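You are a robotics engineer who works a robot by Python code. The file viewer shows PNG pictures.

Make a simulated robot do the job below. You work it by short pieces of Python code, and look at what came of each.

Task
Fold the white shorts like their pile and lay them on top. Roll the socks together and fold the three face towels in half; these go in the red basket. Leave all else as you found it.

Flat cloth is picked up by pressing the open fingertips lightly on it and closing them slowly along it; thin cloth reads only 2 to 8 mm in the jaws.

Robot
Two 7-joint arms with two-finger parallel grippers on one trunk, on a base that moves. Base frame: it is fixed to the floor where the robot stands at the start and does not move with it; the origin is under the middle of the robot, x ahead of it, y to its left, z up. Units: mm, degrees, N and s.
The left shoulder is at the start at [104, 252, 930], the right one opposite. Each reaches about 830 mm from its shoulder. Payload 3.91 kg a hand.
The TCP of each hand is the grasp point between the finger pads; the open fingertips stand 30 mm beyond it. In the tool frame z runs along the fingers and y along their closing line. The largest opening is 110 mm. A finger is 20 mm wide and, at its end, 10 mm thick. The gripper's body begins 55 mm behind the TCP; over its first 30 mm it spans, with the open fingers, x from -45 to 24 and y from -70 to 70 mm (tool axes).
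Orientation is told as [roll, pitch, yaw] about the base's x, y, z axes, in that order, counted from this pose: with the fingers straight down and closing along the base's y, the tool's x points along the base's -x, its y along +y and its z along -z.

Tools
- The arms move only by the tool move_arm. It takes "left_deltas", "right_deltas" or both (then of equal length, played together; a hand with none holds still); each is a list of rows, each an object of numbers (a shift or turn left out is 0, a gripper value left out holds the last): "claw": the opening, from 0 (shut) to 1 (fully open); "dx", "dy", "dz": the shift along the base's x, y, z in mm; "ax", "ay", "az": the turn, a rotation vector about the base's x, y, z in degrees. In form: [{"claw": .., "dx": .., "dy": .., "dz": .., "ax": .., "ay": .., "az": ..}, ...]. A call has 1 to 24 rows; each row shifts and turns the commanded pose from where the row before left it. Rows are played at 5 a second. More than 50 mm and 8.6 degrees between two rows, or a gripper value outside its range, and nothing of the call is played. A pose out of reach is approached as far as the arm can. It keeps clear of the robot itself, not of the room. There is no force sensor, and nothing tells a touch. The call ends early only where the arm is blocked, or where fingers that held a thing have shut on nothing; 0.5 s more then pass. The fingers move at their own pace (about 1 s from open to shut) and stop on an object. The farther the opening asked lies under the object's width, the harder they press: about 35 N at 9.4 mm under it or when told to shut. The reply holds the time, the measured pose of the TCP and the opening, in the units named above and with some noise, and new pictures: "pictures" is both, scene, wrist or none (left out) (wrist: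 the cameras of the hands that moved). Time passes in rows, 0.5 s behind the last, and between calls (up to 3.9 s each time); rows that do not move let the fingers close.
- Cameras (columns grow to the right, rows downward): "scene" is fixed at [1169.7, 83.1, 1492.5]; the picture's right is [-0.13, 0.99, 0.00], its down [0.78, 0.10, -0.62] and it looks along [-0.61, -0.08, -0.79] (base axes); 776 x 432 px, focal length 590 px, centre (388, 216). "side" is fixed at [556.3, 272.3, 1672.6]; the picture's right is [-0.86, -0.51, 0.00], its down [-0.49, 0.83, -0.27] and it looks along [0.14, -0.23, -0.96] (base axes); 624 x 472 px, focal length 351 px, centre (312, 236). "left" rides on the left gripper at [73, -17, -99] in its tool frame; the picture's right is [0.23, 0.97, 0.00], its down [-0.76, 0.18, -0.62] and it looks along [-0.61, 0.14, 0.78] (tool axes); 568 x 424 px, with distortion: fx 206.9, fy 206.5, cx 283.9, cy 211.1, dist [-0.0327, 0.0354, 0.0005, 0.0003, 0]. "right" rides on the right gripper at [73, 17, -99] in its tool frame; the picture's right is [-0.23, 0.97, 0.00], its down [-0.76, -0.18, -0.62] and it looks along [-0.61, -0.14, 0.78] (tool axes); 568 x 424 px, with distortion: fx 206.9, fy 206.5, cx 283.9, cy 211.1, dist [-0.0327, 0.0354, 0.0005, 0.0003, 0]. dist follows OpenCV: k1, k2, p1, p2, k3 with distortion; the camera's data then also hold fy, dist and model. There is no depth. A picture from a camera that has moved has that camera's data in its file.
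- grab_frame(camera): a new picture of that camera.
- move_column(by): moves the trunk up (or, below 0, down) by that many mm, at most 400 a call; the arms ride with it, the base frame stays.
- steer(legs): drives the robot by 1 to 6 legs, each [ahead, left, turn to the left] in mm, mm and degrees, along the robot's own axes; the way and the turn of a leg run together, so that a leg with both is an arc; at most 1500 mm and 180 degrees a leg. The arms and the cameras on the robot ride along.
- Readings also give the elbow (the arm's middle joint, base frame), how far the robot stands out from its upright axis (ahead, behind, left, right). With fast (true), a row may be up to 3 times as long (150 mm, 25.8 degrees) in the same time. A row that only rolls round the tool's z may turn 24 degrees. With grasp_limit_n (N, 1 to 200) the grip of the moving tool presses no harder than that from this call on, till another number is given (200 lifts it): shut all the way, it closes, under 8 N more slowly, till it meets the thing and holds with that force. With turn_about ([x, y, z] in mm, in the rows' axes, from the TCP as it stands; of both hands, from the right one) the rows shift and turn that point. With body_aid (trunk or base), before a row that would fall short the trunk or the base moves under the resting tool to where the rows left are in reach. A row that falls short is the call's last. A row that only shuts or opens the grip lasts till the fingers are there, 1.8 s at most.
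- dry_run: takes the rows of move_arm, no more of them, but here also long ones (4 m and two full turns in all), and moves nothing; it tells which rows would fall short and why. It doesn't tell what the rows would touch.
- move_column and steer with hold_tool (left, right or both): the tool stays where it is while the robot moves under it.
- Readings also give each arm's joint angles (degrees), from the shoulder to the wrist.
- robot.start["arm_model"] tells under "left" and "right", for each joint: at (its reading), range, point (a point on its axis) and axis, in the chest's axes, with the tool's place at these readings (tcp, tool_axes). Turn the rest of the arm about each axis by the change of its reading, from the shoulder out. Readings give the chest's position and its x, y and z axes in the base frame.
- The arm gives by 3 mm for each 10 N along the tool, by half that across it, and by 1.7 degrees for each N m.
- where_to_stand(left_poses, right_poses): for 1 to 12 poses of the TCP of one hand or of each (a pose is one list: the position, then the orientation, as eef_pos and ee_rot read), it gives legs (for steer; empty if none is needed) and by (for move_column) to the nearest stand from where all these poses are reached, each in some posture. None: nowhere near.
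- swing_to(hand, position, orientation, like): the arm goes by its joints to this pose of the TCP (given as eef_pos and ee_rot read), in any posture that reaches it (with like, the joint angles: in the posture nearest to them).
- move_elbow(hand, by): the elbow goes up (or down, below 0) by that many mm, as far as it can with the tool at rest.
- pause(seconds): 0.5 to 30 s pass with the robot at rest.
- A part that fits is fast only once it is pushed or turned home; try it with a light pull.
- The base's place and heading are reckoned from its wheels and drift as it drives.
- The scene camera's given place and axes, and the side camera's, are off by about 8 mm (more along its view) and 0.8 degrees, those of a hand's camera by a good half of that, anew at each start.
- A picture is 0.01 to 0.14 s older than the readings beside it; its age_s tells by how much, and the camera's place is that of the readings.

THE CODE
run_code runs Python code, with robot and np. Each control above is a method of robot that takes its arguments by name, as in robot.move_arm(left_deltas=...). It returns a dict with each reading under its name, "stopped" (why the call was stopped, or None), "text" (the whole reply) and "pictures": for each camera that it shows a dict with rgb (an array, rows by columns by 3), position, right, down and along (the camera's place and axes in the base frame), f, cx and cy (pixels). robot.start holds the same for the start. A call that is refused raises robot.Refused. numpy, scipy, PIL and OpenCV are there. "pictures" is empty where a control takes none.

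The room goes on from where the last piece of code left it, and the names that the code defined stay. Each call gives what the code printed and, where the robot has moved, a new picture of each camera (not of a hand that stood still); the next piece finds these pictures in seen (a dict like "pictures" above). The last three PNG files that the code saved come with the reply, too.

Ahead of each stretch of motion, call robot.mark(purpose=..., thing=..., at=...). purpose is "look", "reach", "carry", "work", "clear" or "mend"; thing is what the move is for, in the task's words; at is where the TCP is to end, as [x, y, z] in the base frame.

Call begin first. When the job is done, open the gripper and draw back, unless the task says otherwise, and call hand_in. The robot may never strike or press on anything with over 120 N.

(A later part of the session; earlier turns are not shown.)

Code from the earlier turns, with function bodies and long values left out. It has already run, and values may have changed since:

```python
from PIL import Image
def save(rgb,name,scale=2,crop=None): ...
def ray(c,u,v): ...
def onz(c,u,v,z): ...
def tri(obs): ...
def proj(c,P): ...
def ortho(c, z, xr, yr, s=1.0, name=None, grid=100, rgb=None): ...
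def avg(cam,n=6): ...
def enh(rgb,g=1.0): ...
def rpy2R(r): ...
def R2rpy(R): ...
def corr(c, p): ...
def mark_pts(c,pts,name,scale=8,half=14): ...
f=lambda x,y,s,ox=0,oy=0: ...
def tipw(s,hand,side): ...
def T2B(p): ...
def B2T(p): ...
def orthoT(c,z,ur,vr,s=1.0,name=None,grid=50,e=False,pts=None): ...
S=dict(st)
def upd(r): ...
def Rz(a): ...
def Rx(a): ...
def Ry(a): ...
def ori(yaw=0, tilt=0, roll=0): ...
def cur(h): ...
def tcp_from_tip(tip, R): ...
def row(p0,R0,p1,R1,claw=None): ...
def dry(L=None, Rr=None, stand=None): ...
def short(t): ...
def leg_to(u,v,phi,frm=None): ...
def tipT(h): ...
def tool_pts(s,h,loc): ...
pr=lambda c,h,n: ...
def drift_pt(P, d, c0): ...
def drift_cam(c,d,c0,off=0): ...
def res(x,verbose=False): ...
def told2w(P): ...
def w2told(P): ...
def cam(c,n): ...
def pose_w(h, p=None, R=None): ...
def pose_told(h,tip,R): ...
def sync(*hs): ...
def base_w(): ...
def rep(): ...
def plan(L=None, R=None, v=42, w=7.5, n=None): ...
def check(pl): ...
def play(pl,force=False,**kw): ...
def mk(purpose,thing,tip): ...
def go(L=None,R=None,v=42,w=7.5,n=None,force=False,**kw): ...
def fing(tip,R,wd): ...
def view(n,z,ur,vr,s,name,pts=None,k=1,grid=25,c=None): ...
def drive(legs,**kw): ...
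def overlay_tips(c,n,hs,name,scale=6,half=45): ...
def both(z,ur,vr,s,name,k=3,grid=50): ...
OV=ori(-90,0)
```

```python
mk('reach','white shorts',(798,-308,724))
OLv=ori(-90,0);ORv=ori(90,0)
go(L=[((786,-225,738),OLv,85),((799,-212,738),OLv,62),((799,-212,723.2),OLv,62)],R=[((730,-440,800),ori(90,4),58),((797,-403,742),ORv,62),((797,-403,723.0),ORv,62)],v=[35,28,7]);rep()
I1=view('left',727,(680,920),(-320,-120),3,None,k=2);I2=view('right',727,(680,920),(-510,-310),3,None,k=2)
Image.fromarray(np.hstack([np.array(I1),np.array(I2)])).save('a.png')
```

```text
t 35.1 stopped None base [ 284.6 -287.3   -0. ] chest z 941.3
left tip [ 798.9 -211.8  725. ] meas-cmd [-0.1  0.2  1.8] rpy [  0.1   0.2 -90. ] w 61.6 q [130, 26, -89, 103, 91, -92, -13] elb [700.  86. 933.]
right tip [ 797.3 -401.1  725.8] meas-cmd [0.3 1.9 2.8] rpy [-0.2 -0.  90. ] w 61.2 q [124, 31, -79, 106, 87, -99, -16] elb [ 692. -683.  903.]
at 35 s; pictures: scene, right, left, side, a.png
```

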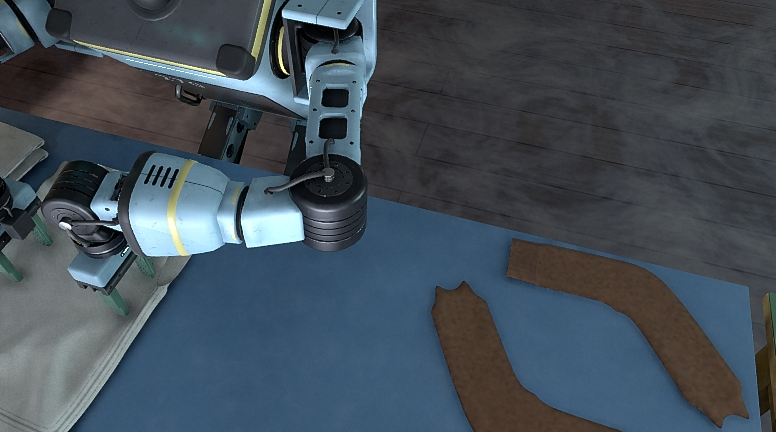

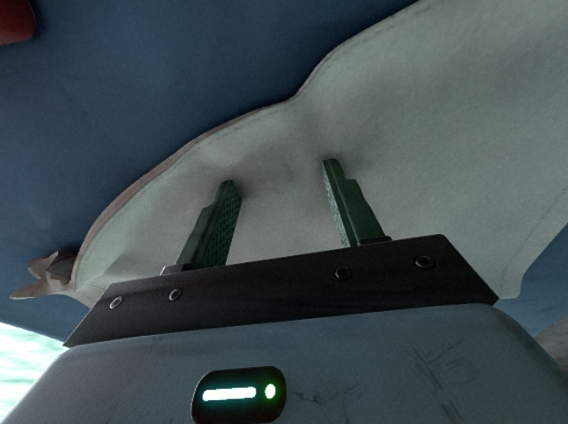

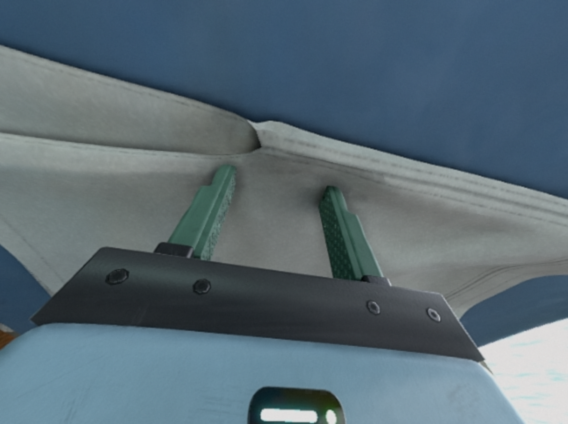

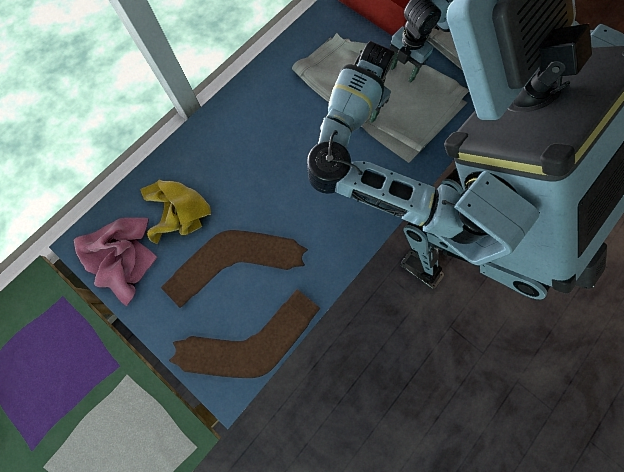

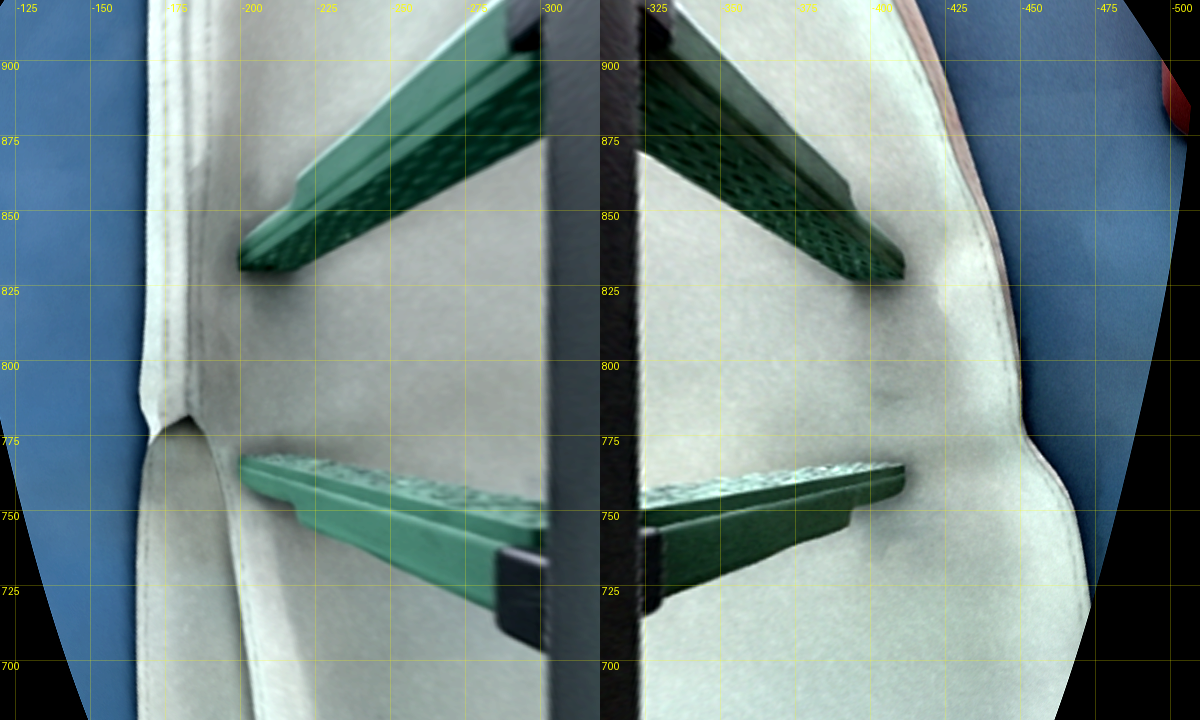

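```python
go(L=[(None,None,20),(None,None,0),None],R=[(None,None,20),(None,None,0),None],n=[6,2,1]);rep()
save(np.hstack([enh(avg('left',2)['rgb'][40:280,170:400]),enh(avg('right',2)['rgb'][40:280,170:400])]),'a.png',3.5)
```

```text
t 39.0 stopped None base [ 284.6 -287.3   -0. ] chest z 941.2
left tip [ 798.8 -212.4  726.6] meas-cmd [-0.2 -0.4  3.4] rpy [ -0.1  -0.1 -90.2] w 11.0 q [130, 26, -88, 103, 91, -92, -13] elb [700.  86. 933.]
right tip [ 798.6 -400.   729.4] meas-cmd [1.6 3.  6.4] rpy [-0.8 -0.4 89.9] w 10.6 q [124, 31, -79, 106, 87, -99, -16] elb [ 692. -683.  903.]
at 39 s; pictures: scene, right, left, side, a.png
```

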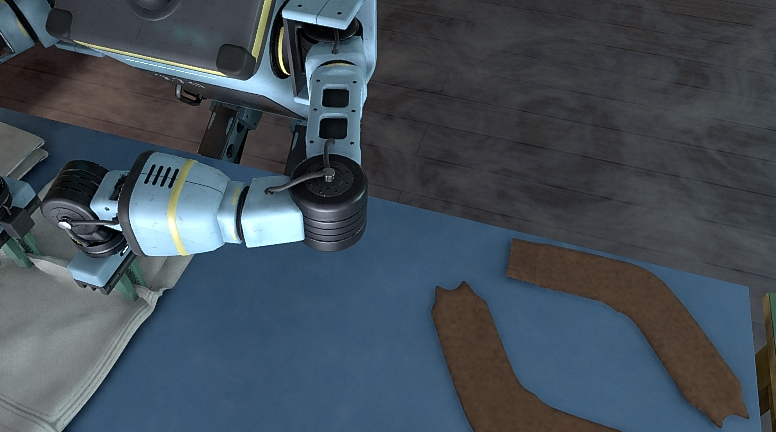

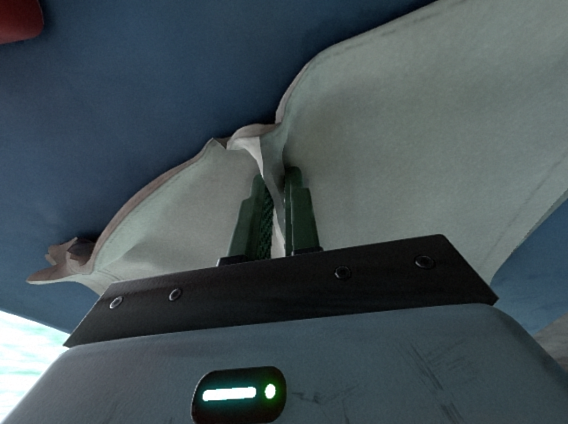

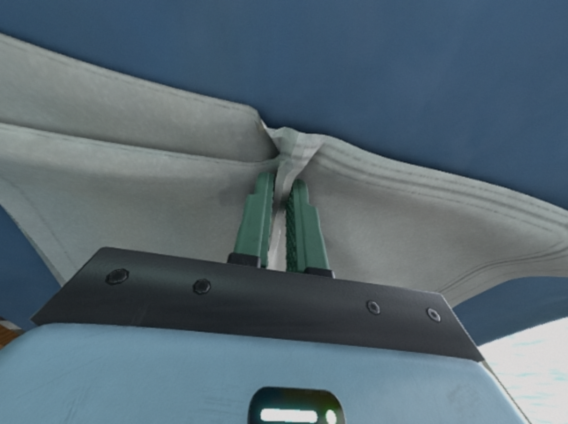

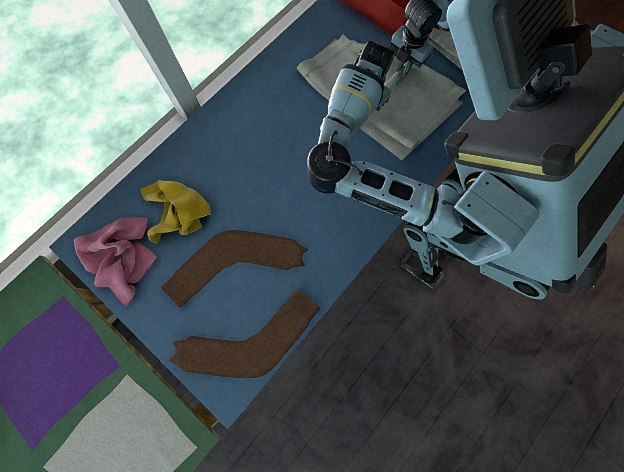

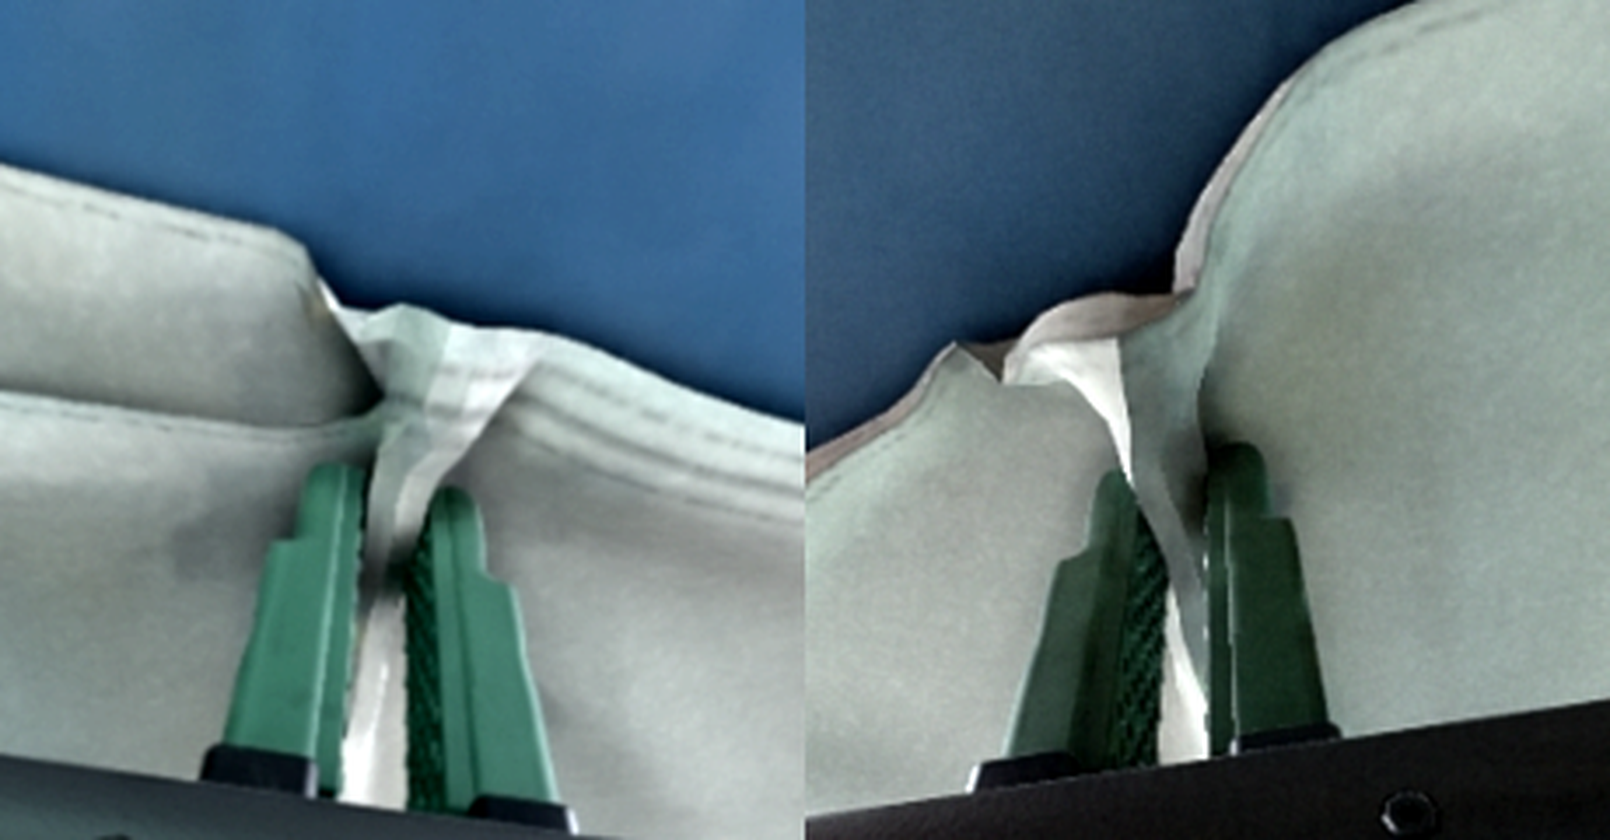

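```python
def lean(yaw,a,tilt=0,rot=0): return Rz(rot)@Ry(-a)@ori(yaw,tilt)
for a in(0,20,35):
    L=[((799,-212,850),lean(-90,a/2)),((799,-212,1030),lean(-90,a))];Rr=[((797,-403,850),lean(90,a/2)),((797,-403,1030),lean(90,a))]
    print('lift',a,short(dry(L,Rr)))
for st_ in[(120,-670,0),(160,-670,0),(200,-670,0),(160,-640,-5)]:
  for a in(45,35):
    L=[((850,-602,1030),lean(-90,20,0,-5)),((720,-590,900),lean(-90,35,0,-5)),((585,-577,768),lean(-90,a,0,-5)),((540,-573,790),lean(-90,a,0,-5))]
    Rr=[((832,-792,1030),lean(90,20,0,-5)),((702,-780,900),lean(90,35,0,-5)),((567,-767,768),lean(90,a,0,-5)),((522,-763,790),lean(90,a,0,-5))]
    print(st_,a,short(dry(L,Rr,st_)))
```

```text
lift 0 every row is in reach
lift 20 every row is in reach
lift 35 left hand would fall short: row 2 (row 2: the arm would meet the robot's body; short by 30.0 mm and 3.0 degrees; the last pose is in reach with the trunk moved by 50.0 mm; with body_aid the robot looks for a place from which the rows are in reach) | right hand w
(120, -670, 0) 45 left hand would fall short: row 1, 3, 4 (row 1: the arm is stretched; short by 16.0 mm and 1.0 degrees; the last pose is in reach with the trunk moved by 150.0 mm; with body_aid the robot looks for a place from which the rows are in reach) | right hand would fal
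(120, -670, 0) 35 left hand would fall short: row 1, 4 (row 1: the arm is stretched; short by 16.0 mm and 1.0 degrees; the last pose is in reach with the trunk moved by 100.0 mm; with body_aid the robot looks for a place from which the rows are in reach) | right hand would fall s
(160, -670, 0) 45 left hand would fall short: row 3, 4 (row 3: joint 4 at its end (1 is at the shoulder); short by 48.0 mm and 2.0 degrees; the last pose is in reach with the trunk moved by 200.0 mm; with body_aid the robot looks for a place from which the rows are in reach) | ri
(160, -670, 0) 35 left hand would fall short: row 3, 4 (row 3: joint 4 at its end (1 is at the shoulder); short by 14.0 mm and 0.0 degrees; the last pose is in reach with the trunk moved by 150.0 mm; with body_aid the robot looks for a place from which the rows are in reach) | ri
(200, -670, 0) 45 left hand would fall short: row 3, 4 (row 3: joint 4 at its end (1 is at the shoulder); short by 85.0 mm and 5.0 degrees; the last pose is in reach with the trunk moved by 200.0 mm; with body_aid the robot looks for a place from which the rows are in reach) | ri
(200, -670, 0) 35 left hand would fall short: row 3, 4 (row 3: joint 4 at its end (1 is at the shoulder); short by 60.0 mm and 0.0 degrees; the last pose is in reach with the trunk moved by 200.0 mm; with body_aid the robot looks for a place from which the rows are in reach) | ri
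(160, -640, -5) 45 left hand would fall short: row 3, 4 (row 3: joint 4 at its end (1 is at the shoulder); short by 52.0 mm and 3.0 degrees; the last pose is in reach with the trunk moved by 200.0 mm; with body_aid the robot looks for a place from which the rows are in reach) | ri
(160, -640, -5) 35 left hand would fall short: row 3, 4 (row 3: joint 4 at its end (1 is at the shoulder); short by 21.0 mm and 0.0 degrees; the last pose is in reach with the trunk moved by 200.0 mm; with body_aid the robot looks for a place from which the rows are in reach) | ri
at 39 s; pictures: scene, side
```

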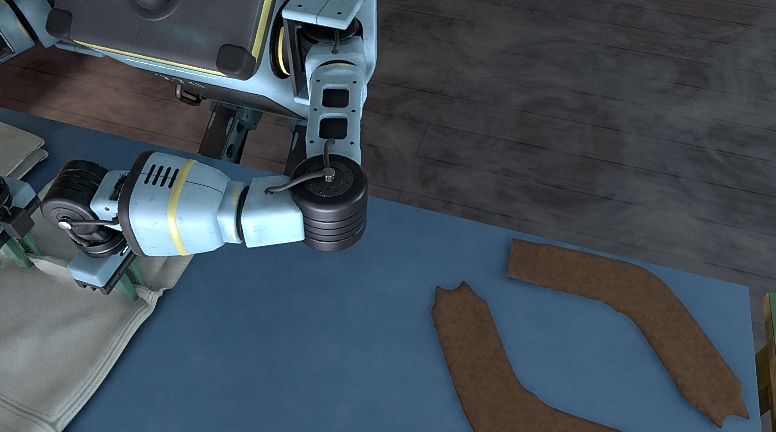

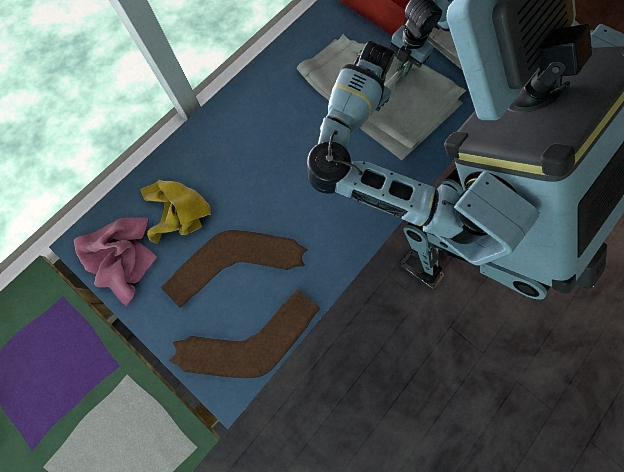

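```python
mk('carry','white shorts',(578,-672,768))
ok=go(L=[((799,-212,750),OLv,0),((799,-212,860),lean(-90,15),0)],R=[((797,-402,752),ORv,0),((797,-402,860),lean(90,15),0)],v=[10,22]);rep()
if ok and min(S['left_width'],S['right_width'])>7:
    r=upd(robot.move_column(by=170));sync();rep();print(S['chest position'],S['chest axes'],S['stands out'])
```

```text
t 41.1 stopped None base [ 284.6 -287.3   -0. ] chest z 940.8
left tip [ 799.9 -211.8  859.6] meas-cmd [ 0.9  0.2 -0.4] rpy [ 15.    0.  -89.9] w 8.0 q [144, 27, -82, 110, 92, -98, -7] elb [ 688.   92. 1009.]
right tip [ 797.2 -400.2  860.2] meas-cmd [0.2 1.8 0.2] rpy [-14.8   0.2  89.8] w 8.0 q [141, 32, -76, 112, 91, -102, -10] elb [ 684. -687.  993.]
t 44.1 stopped None base [ 284.6 -287.3   -0. ] chest z 1105.4
left tip [ 799.4 -211.8 1028.2] meas-cmd [0. 0. 0.] rpy [ 14.8  -0.1 -90.1] w 8.0 q [119, 21, -63, 103, 79, -113, -14] elb [ 676.   64. 1102.]
right tip [ 797.5 -400.1 1028.7] meas-cmd [0. 0. 0.] rpy [-14.8   0.1  90.1] w 8.0 q [117, 25, -60, 105, 79, -115, -17] elb [ 672. -656. 1095.]
[282.8, -343.7, 1105.4] [[0.8516, -0.1523, -0.5016], [0.176, 0.9844, 0.0], [0.4937, -0.0883, 0.8651]] [550.0, 300.0, 420.0, 440.0]
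at 45 s; pictures: scene, right, left, side
```

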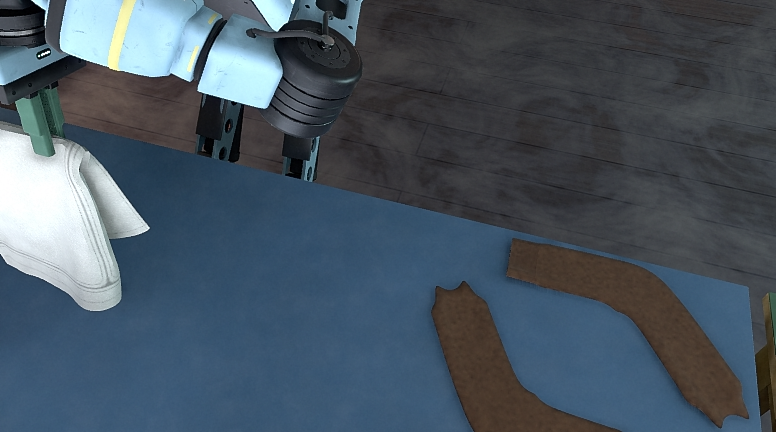

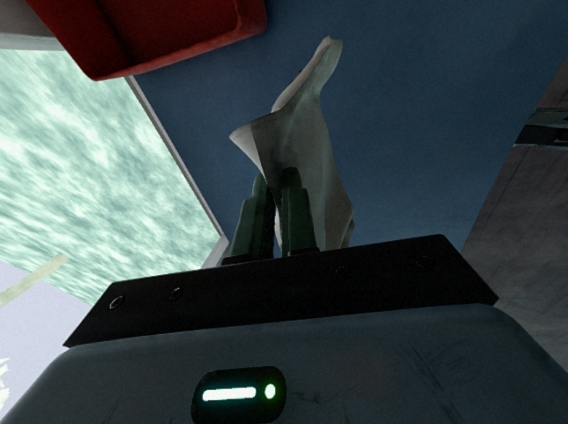

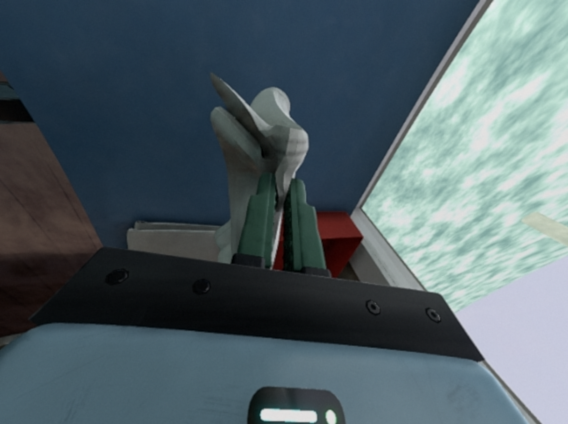

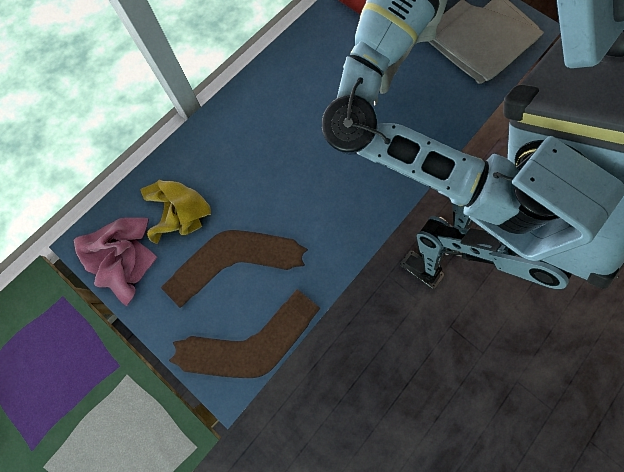

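```python
Lh=avg('left',3);Rh=avg('right',3);sch=avg('scene',3)
for nm,a,b in[('waist left end',(105,309),(270,88)),('hem inner corner',(149,228),(212,73))]:
    p,e=tri([(cam(sch,'scene'),*a),(cam(Lh,'left'),*b)]);print(nm,B2T(p).round(),np.round(e,1))
save(np.hstack([enh(Lh['rgb'][20:280,170:400],0.8),enh(Rh['rgb'][20:280,170:400],0.6)]),'a.png',3.5)
save(enh(sch['rgb'][80:330,0:200]),'b.png',4)
for st_ in[(170,-670,0),(200,-670,0),(230,-670,0),(200,-640,-5)]:
  for a in(45,):
    L=[((850,-602,1030),lean(-90,15,0,-5)),((720,-590,900),lean(-90,35,0,-5)),((585,-577,768),lean(-90,a,0,-5)),((540,-573,790),lean(-90,a,0,-5))]
    Rr=[((832,-792,1030),lean(90,15,0,-5)),((702,-780,900),lean(90,35,0,-5)),((567,-767,768),lean(90,a,0,-5)),((522,-763,790),lean(90,a,0,-5))]
    print(st_,a,dry(L,Rr,st_)[:600])
```

```text
waist left end [ 849. -200.  772.] [10.8 10.8]
hem inner corner [ 754. -177.  846.] [0.6 0.6]
(170, -670, 0) 45 left hand would fall short: row 4 (row 4: joint 4 at its end (1 is at the shoulder); short by 7.0 mm and 0.0 degrees; the last pose is in reach with the trunk moved by 50.0 mm; with body_aid the robot looks for a place from which the rows are in reach)
(200, -670, 0) 45 left hand would fall short: row 4 (row 4: joint 4 at its end (1 is at the shoulder); short by 28.0 mm and 0.0 degrees; the last pose is in reach with the trunk moved by 50.0 mm; with body_aid the robot looks for a place from which the rows are in reach)
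right hand would fall short: row 4 (row 4: joint 4, 6 at its end (1 is at the shoulder); short by 14.0 mm and 0.0 degrees; the last pose is in reach with the trunk moved by 50.0 mm; with body_aid the robot looks for a place from which the rows are in reach)
(230, -670, 0) 45 left hand would fall short: row 4 (row 4: joint 4 at its end (1 is at the shoulder); short by 48.0 mm and 0.0 degrees; the last pose is in reach with the trunk moved by 50.0 mm; with body_aid the robot looks for a place from which the rows are in reach)
right hand would fall short: row 4 (row 4: joint 4, 6 at its end (1 is at the shoulder); short by 34.0 mm and 0.0 degrees; the last pose is in reach with the trunk moved by 50.0 mm; with body_aid the robot looks for a place from which the rows are in reach)
(200, -640, -5) 45 left hand would fall short: row 4 (row 4: joint 4, 6 at its end (1 is at the shoulder); short by 24.0 mm and 0.0 degrees; the last pose is in reach with the trunk moved by 50.0 mm; with body_aid the robot looks for a place from which the rows are in reach)
right hand would fall short: row 4 (row 4: joint 4, 6 at its end (1 is at the shoulder); short by 22.0 mm and 0.0 degrees; the last pose is in reach with the trunk moved by 50.0 mm; with body_aid the robot looks for a place from which the rows are in reach)
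at 48 s; pictures: scene, side, a.png, b.png
```

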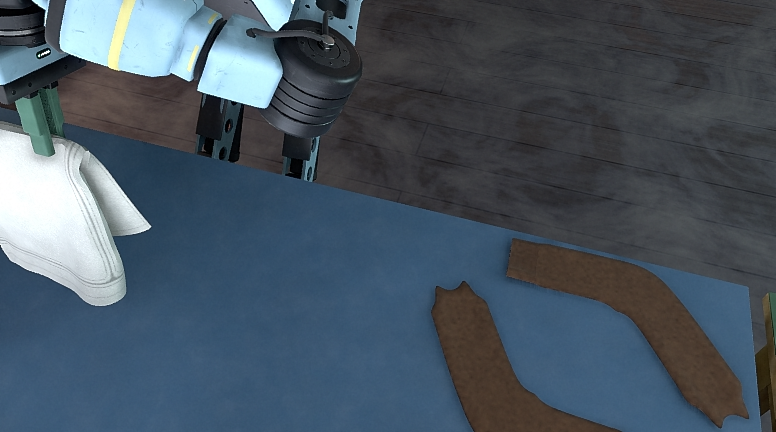

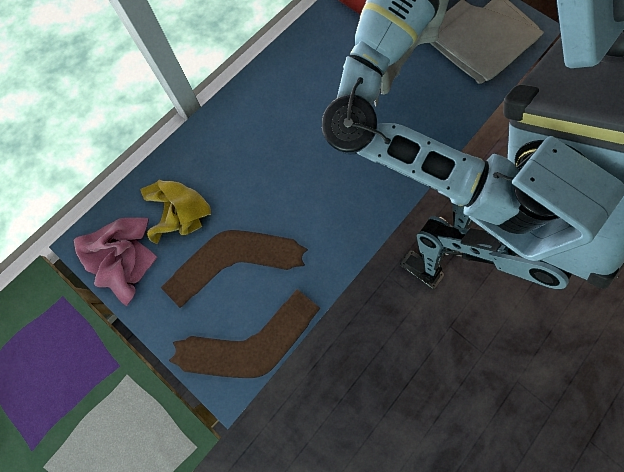

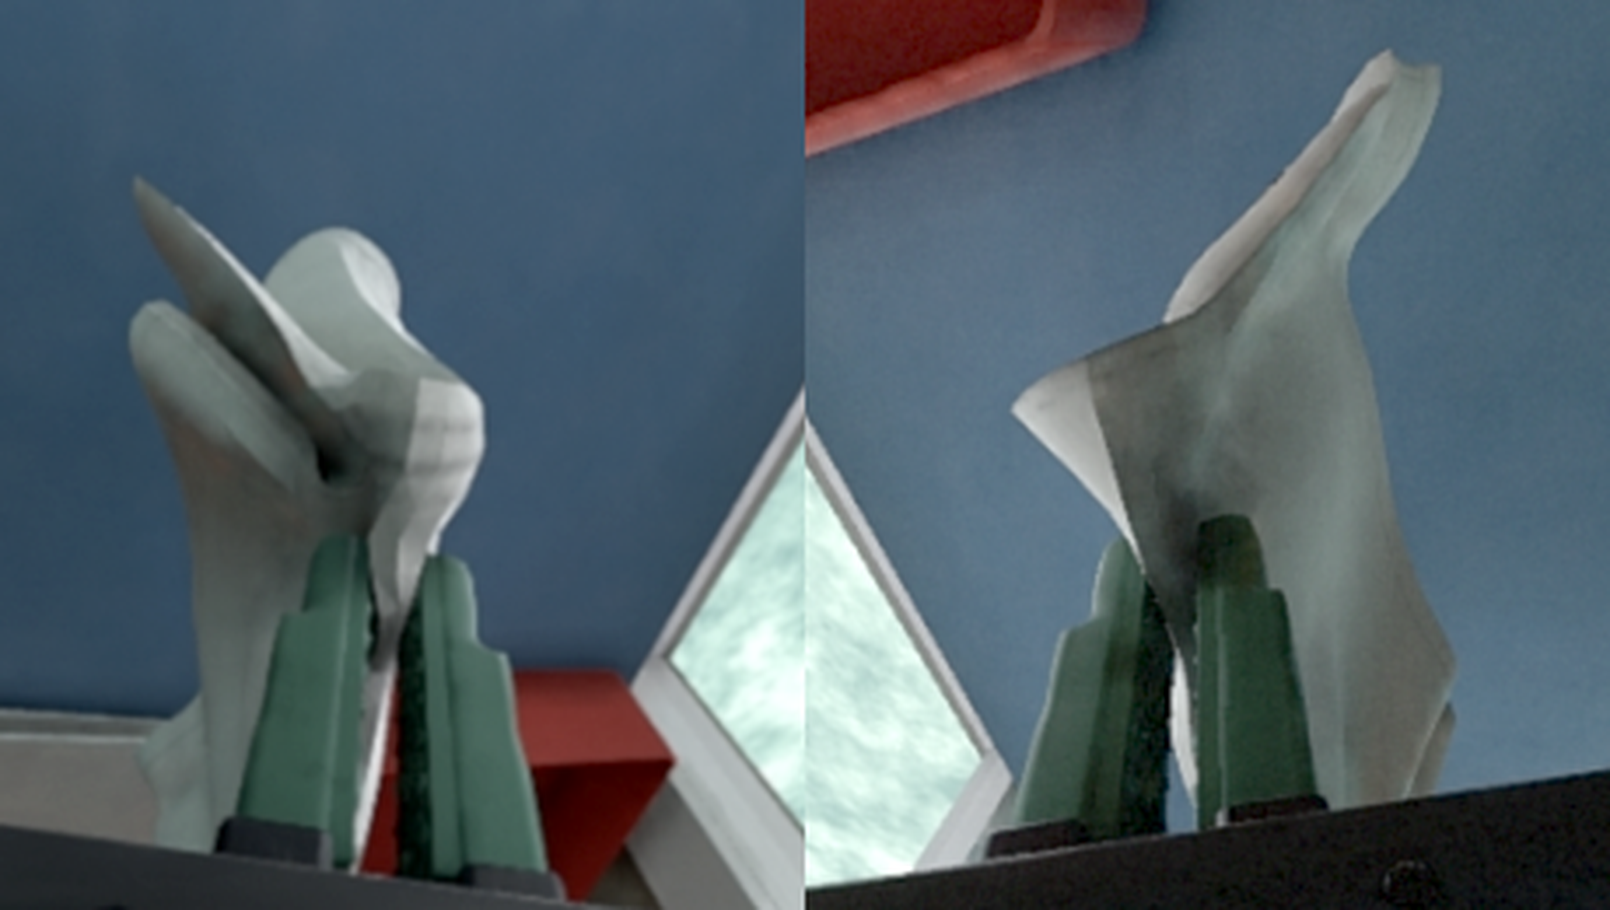

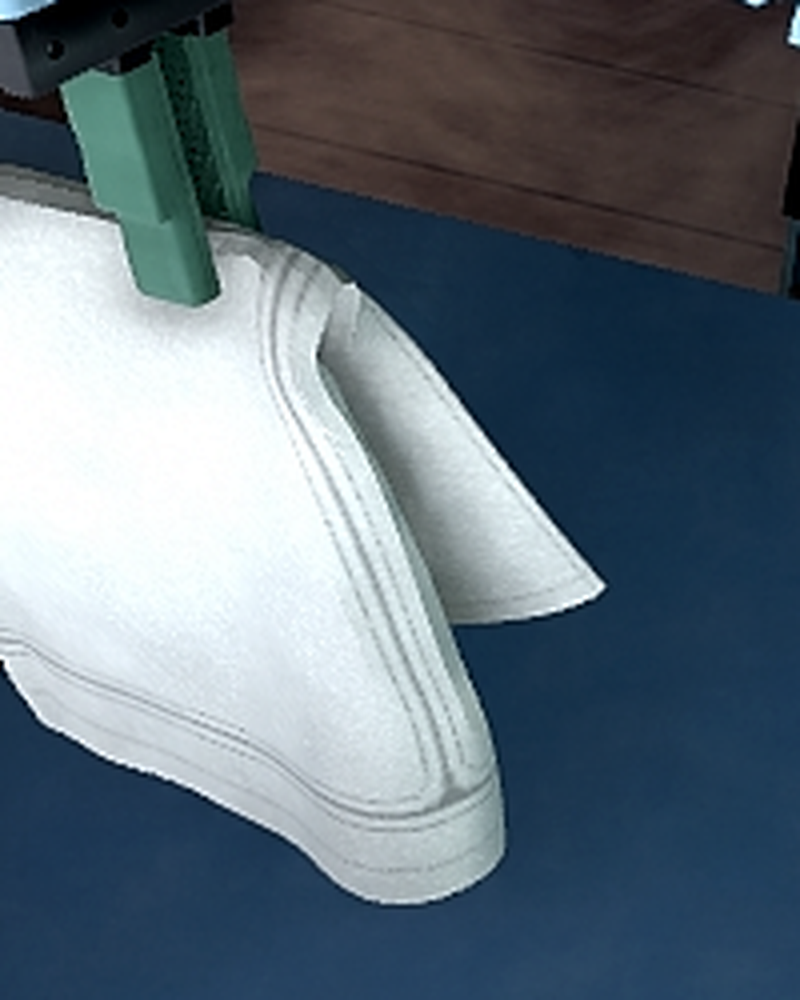

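```python
def drive_to(u,v,phi=0,**kw):
    bu,bv,bp=base_w();dth=phi-bp
    d=Rz(-(bp+dth/2))@np.array([u-bu,v-bv,0]);k=np.sinc(np.radians(dth)/2/np.pi)
    return drive([[float(d[0]/k),float(d[1]/k),float(dth)]],**kw)
drive_to(185,-655);rep()
```

```text
t 51.8 stopped None base [ 1.855e+02 -6.547e+02 -3.000e-01] chest z 1105.4
left tip [ 700.7 -578.4 1029.3] meas-cmd [0. 0. 0.] rpy [ 14.9  -0.2 -90.3] w 8.0 q [119, 21, -63, 103, 79, -113, -14] elb [ 581. -304. 1103.]
right tip [ 698.2 -766.5 1029.8] meas-cmd [0. 0. 0.] rpy [-15.    0.   89.9] w 8.0 q [117, 26, -60, 105, 79, -115, -17] elb [  574. -1024.  1095.]
at 53 s; pictures: scene, right, left, side
```

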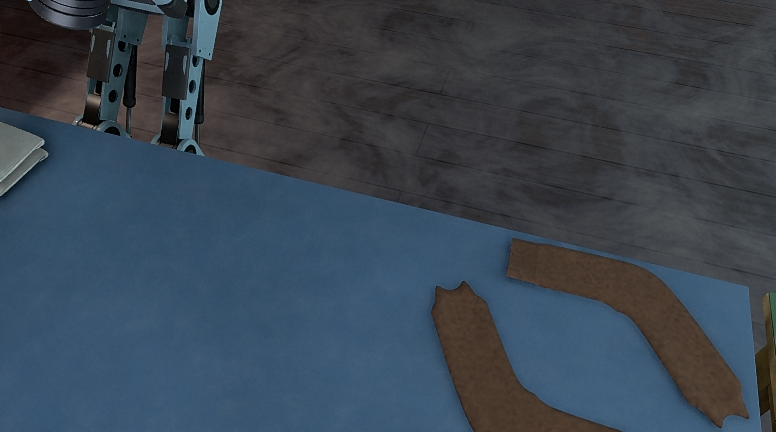

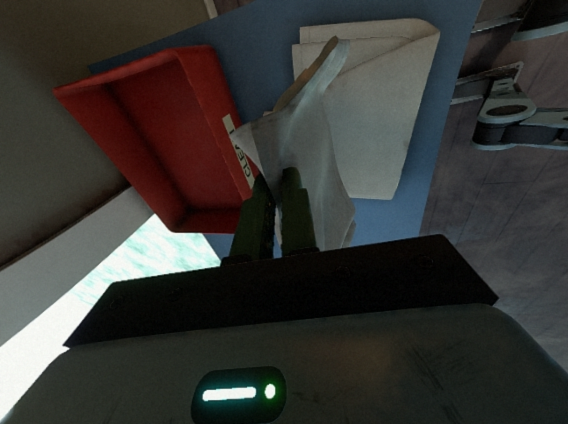

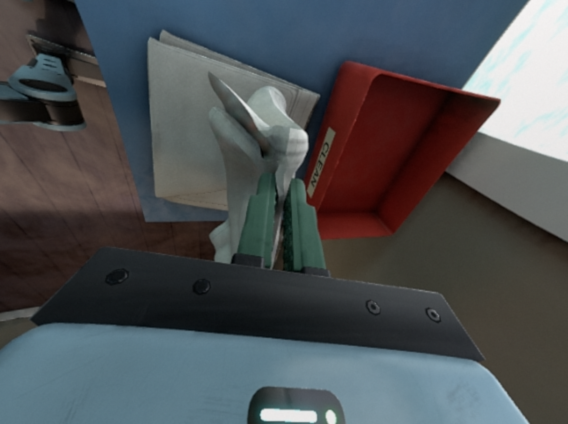

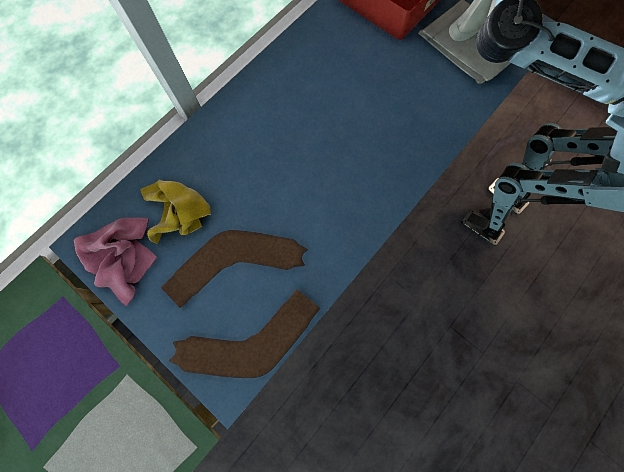

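```python
np.set_printoptions(suppress=True)
Lp=avg('left',5);Rp=avg('right',5);sdp=avg('side',5)
I1=view('left',750,(450,1200),(-950,-450),1.6,None,grid=50,c=Lp);I2=view('right',750,(450,1200),(-950,-450),1.6,None,grid=50,c=Rp)
Image.fromarray(np.hstack([np.array(I1),np.array(I2)])).save('a.png')
save(enh(Lp['rgb'][0:260,100:520],0.8),'b.png',3.5);save(enh(Rp['rgb'][0:260,40:460],0.6),'c.png',3.5)
```

```text
at 53 s; pictures: a.png, b.png, c.png
```

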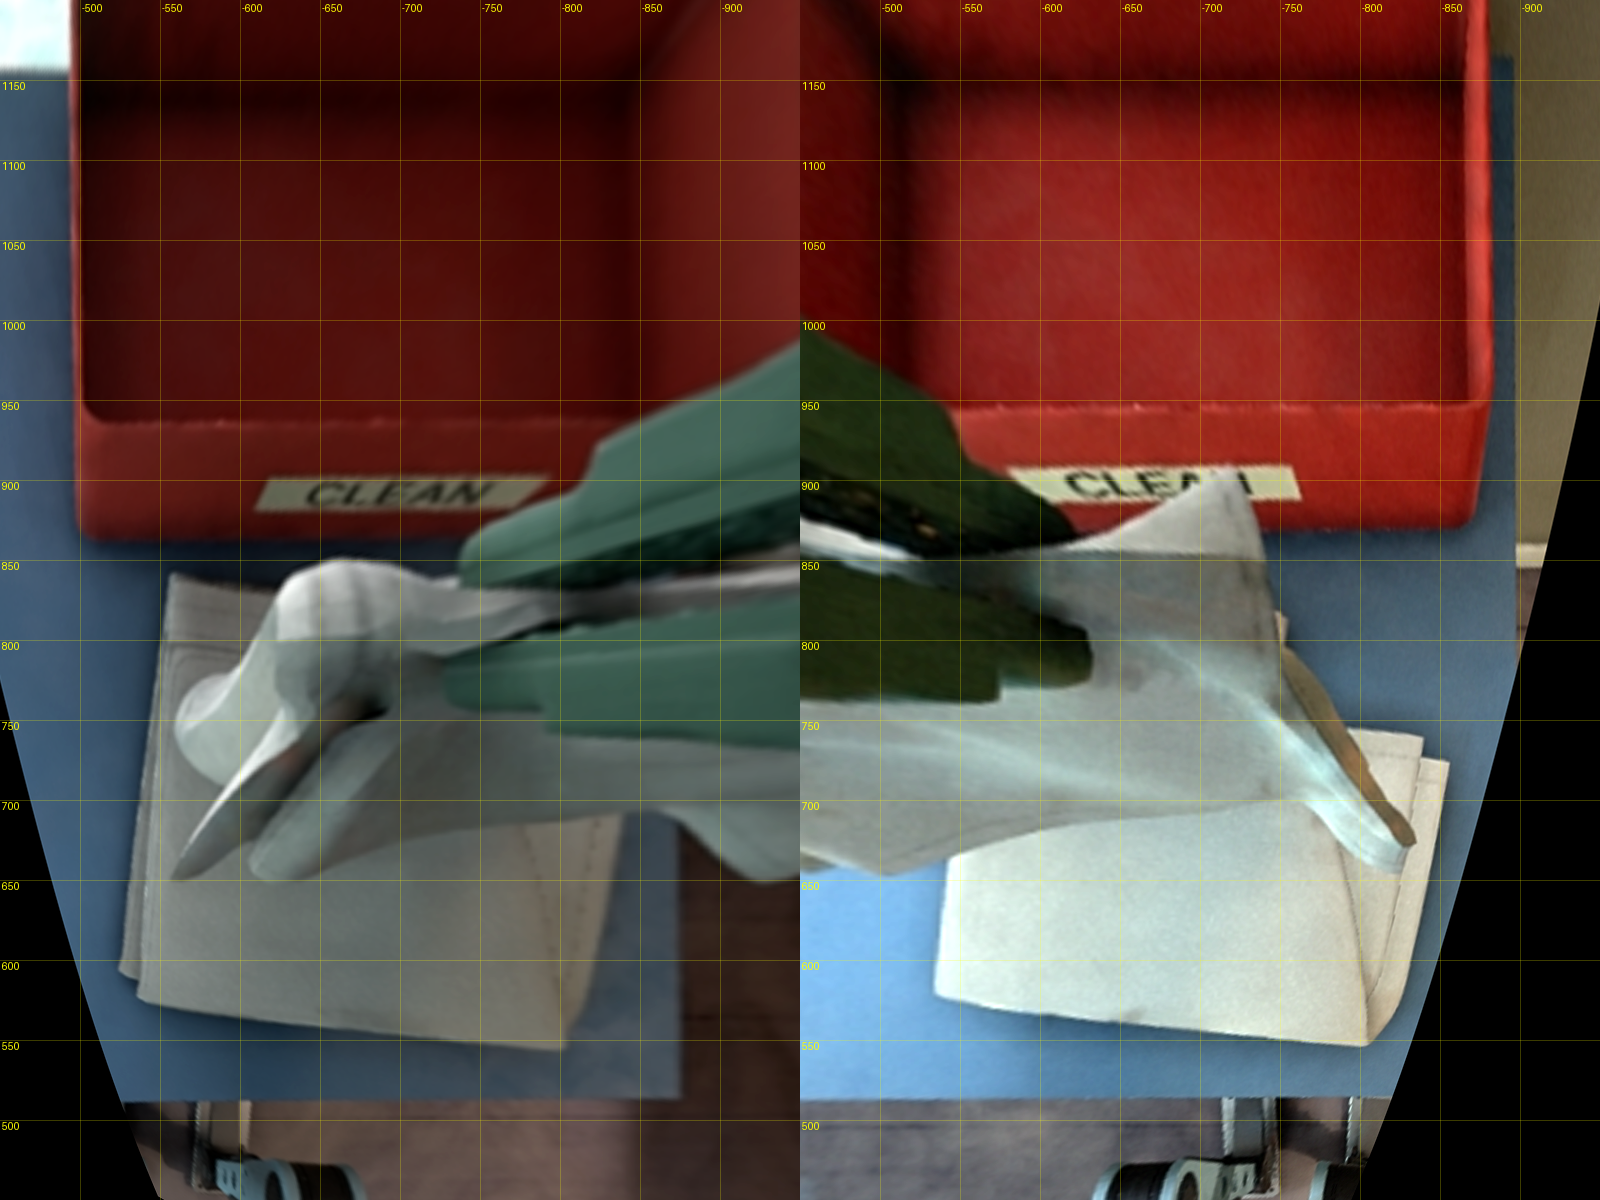

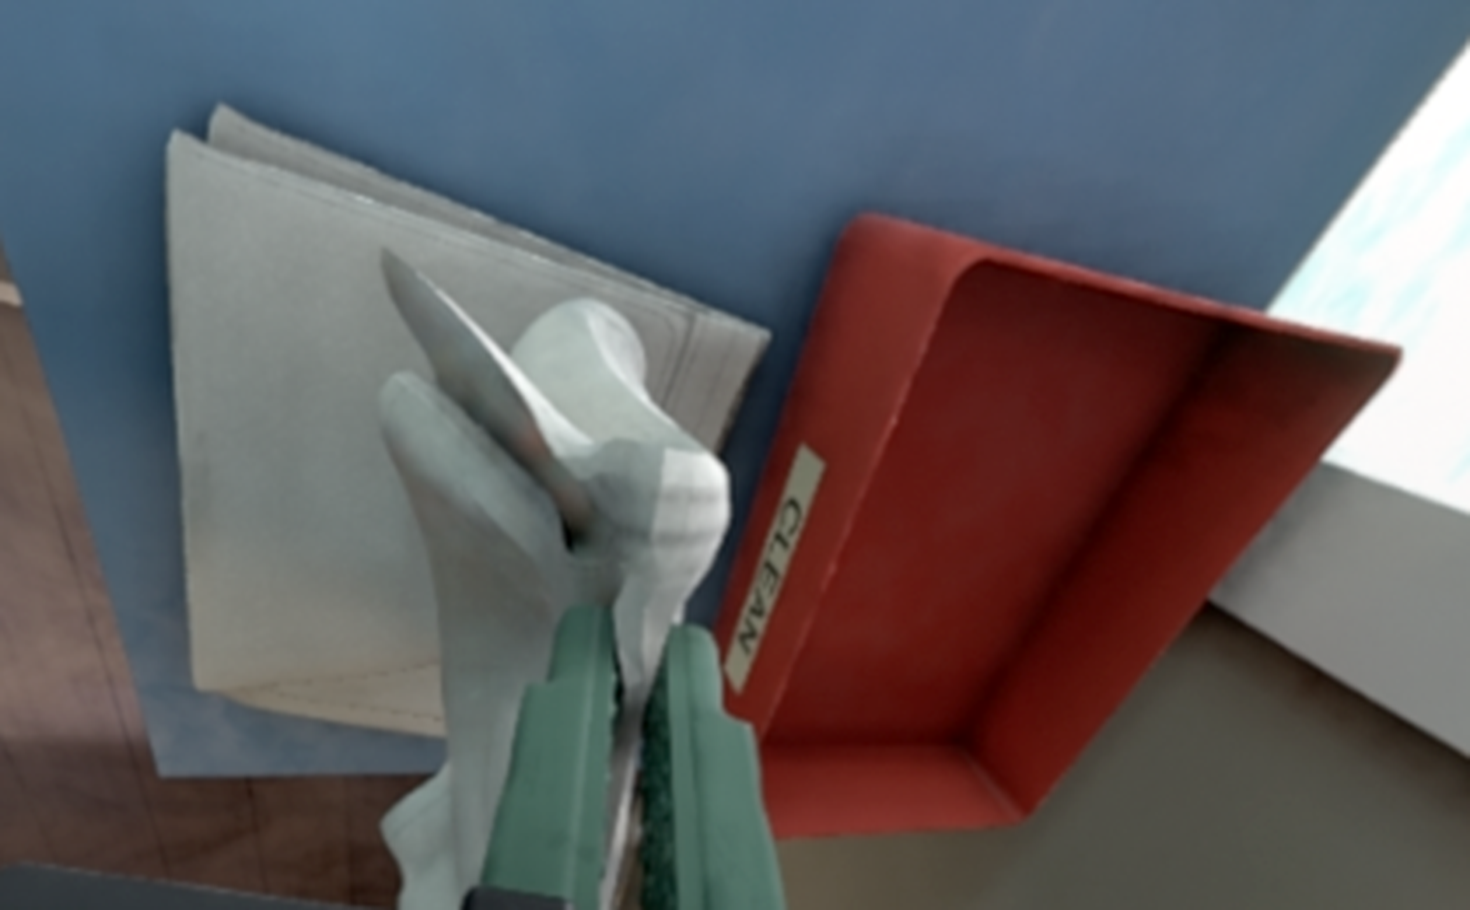

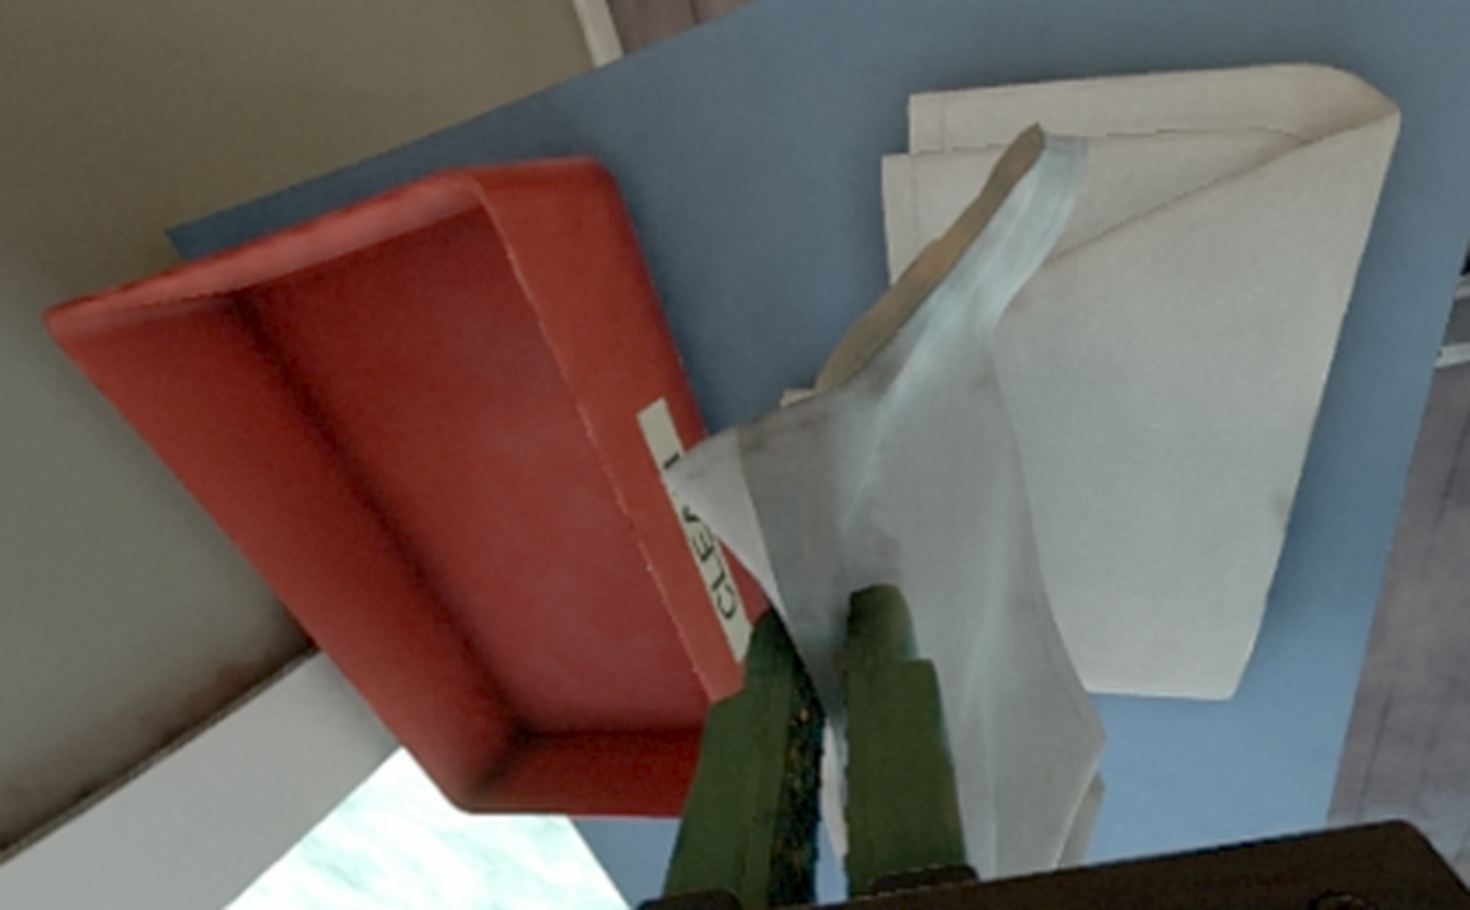

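```python
CL,CR=cam(Lp,'left'),cam(Rp,'right')
fl=lambda x,y:f(x,y,3.5,100,0);fr=lambda x,y:f(x,y,3.5,40,0)
for nm,a,b in[('rim far-left',(1400,350),(463,808)),('rim far-right',(1027,818),(47,318)),('pile NL',(170,133),(1232,697)),('pile NR',(197,688),(1398,112))]:
    p,e=tri([(CL,*fl(*a)),(CR,*fr(*b))]);print(nm,B2T(p).round(),np.round(e,1))
print('rim NL',B2T(onz(CL,*fl(972,260),838)).round(),'rim NR',B2T(onz(CR,*fr(478,178),838)).round())
ROT=-6
def pairwp(s,z,a,wd=0,rot=ROT,half=94.5,c0=(572,-671)):
    M=Rz(rot);c=np.array([c0[0],c0[1],0])+M@np.array([s,0,z])
    return (c+M@[0,half,0],lean(-90,a,0,rot),wd),(c-M@[0,half,0],lean(90,a,0,rot),wd)
def gopair(ws,**kw): return go(L=[w[0] for w in ws],R=[w[1] for w in ws],**kw)
W=[pairwp(262,1024,15),pairwp(250,975,17),pairwp(232,942,20),pairwp(175,932,26),pairwp(100,903,34),pairwp(40,845,42),pairwp(0,770,48),pairwp(0,770,48,30),pairwp(-25,800,45,30)]
print(check(plan(L=[w[0] for w in W],R=[w[1] for w in W])))
```

```text
rim far-left [1173. -496.  824.] [3.4 3.4]
rim far-right [1185. -868.  821.] [2.4 2.4]
pile NL [ 577. -537.  751.] [1.2 1.2]
pile NR [ 545. -804.  746.] [1.4 1.4]
rim NL [ 878. -503.  838.] rim NR [ 878. -869.  838.]
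(22, 'right hand would fall short: row 22 (row 22: joint 4, 6 at its end (1 is at the shoulder); short by 15.0 mm and 1.0 degrees; the last pose is in reach with the trunk moved by 50.0 mm; with body_aid the robot looks for a place from which the rows are in reach)')
at 53 s; pictures: scene, side
```

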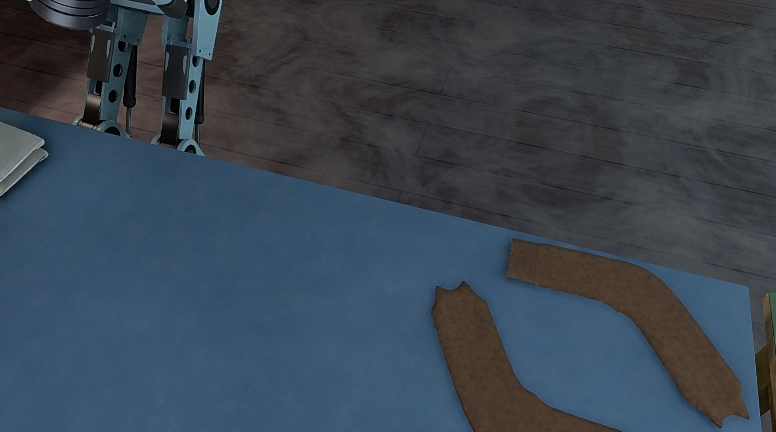

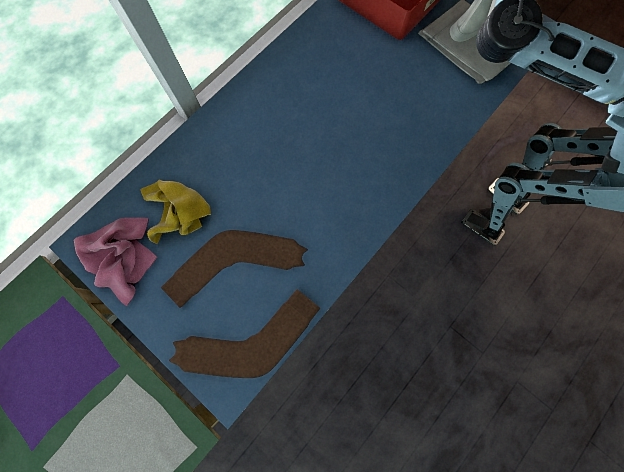

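```python
gopair(W[:3],v=[22,14,12]);rep()
save(np.hstack([enh(avg('left',2)['rgb'][0:280,130:430],0.8),enh(avg('right',2)['rgb'][0:280,130:430],0.6)]),'a.png',3)
save(enh(avg('side',3)['rgb'][0:110,380:560]),'b.png',6)
```

```text
t 57.5 stopped None base [ 185.4 -655.    -0.3] chest z 1104.7
left tip [ 811.8 -601.4  942.9] meas-cmd [-0.8 -0.2  0.9] rpy [ 19.9   0.  -95.8] w 7.8 q [119, 18, -80, 84, 71, -90, -32] elb [ 587. -325. 1095.]
right tip [ 792.7 -789.7  942.1] meas-cmd [-0.1 -0.5  0.1] rpy [-19.9   0.   84. ] w 8.0 q [121, 29, -81, 93, 72, -92, -22] elb [  568. -1039.  1103.]
at 58 s; pictures: scene, right, left, side, a.png, b.png
```

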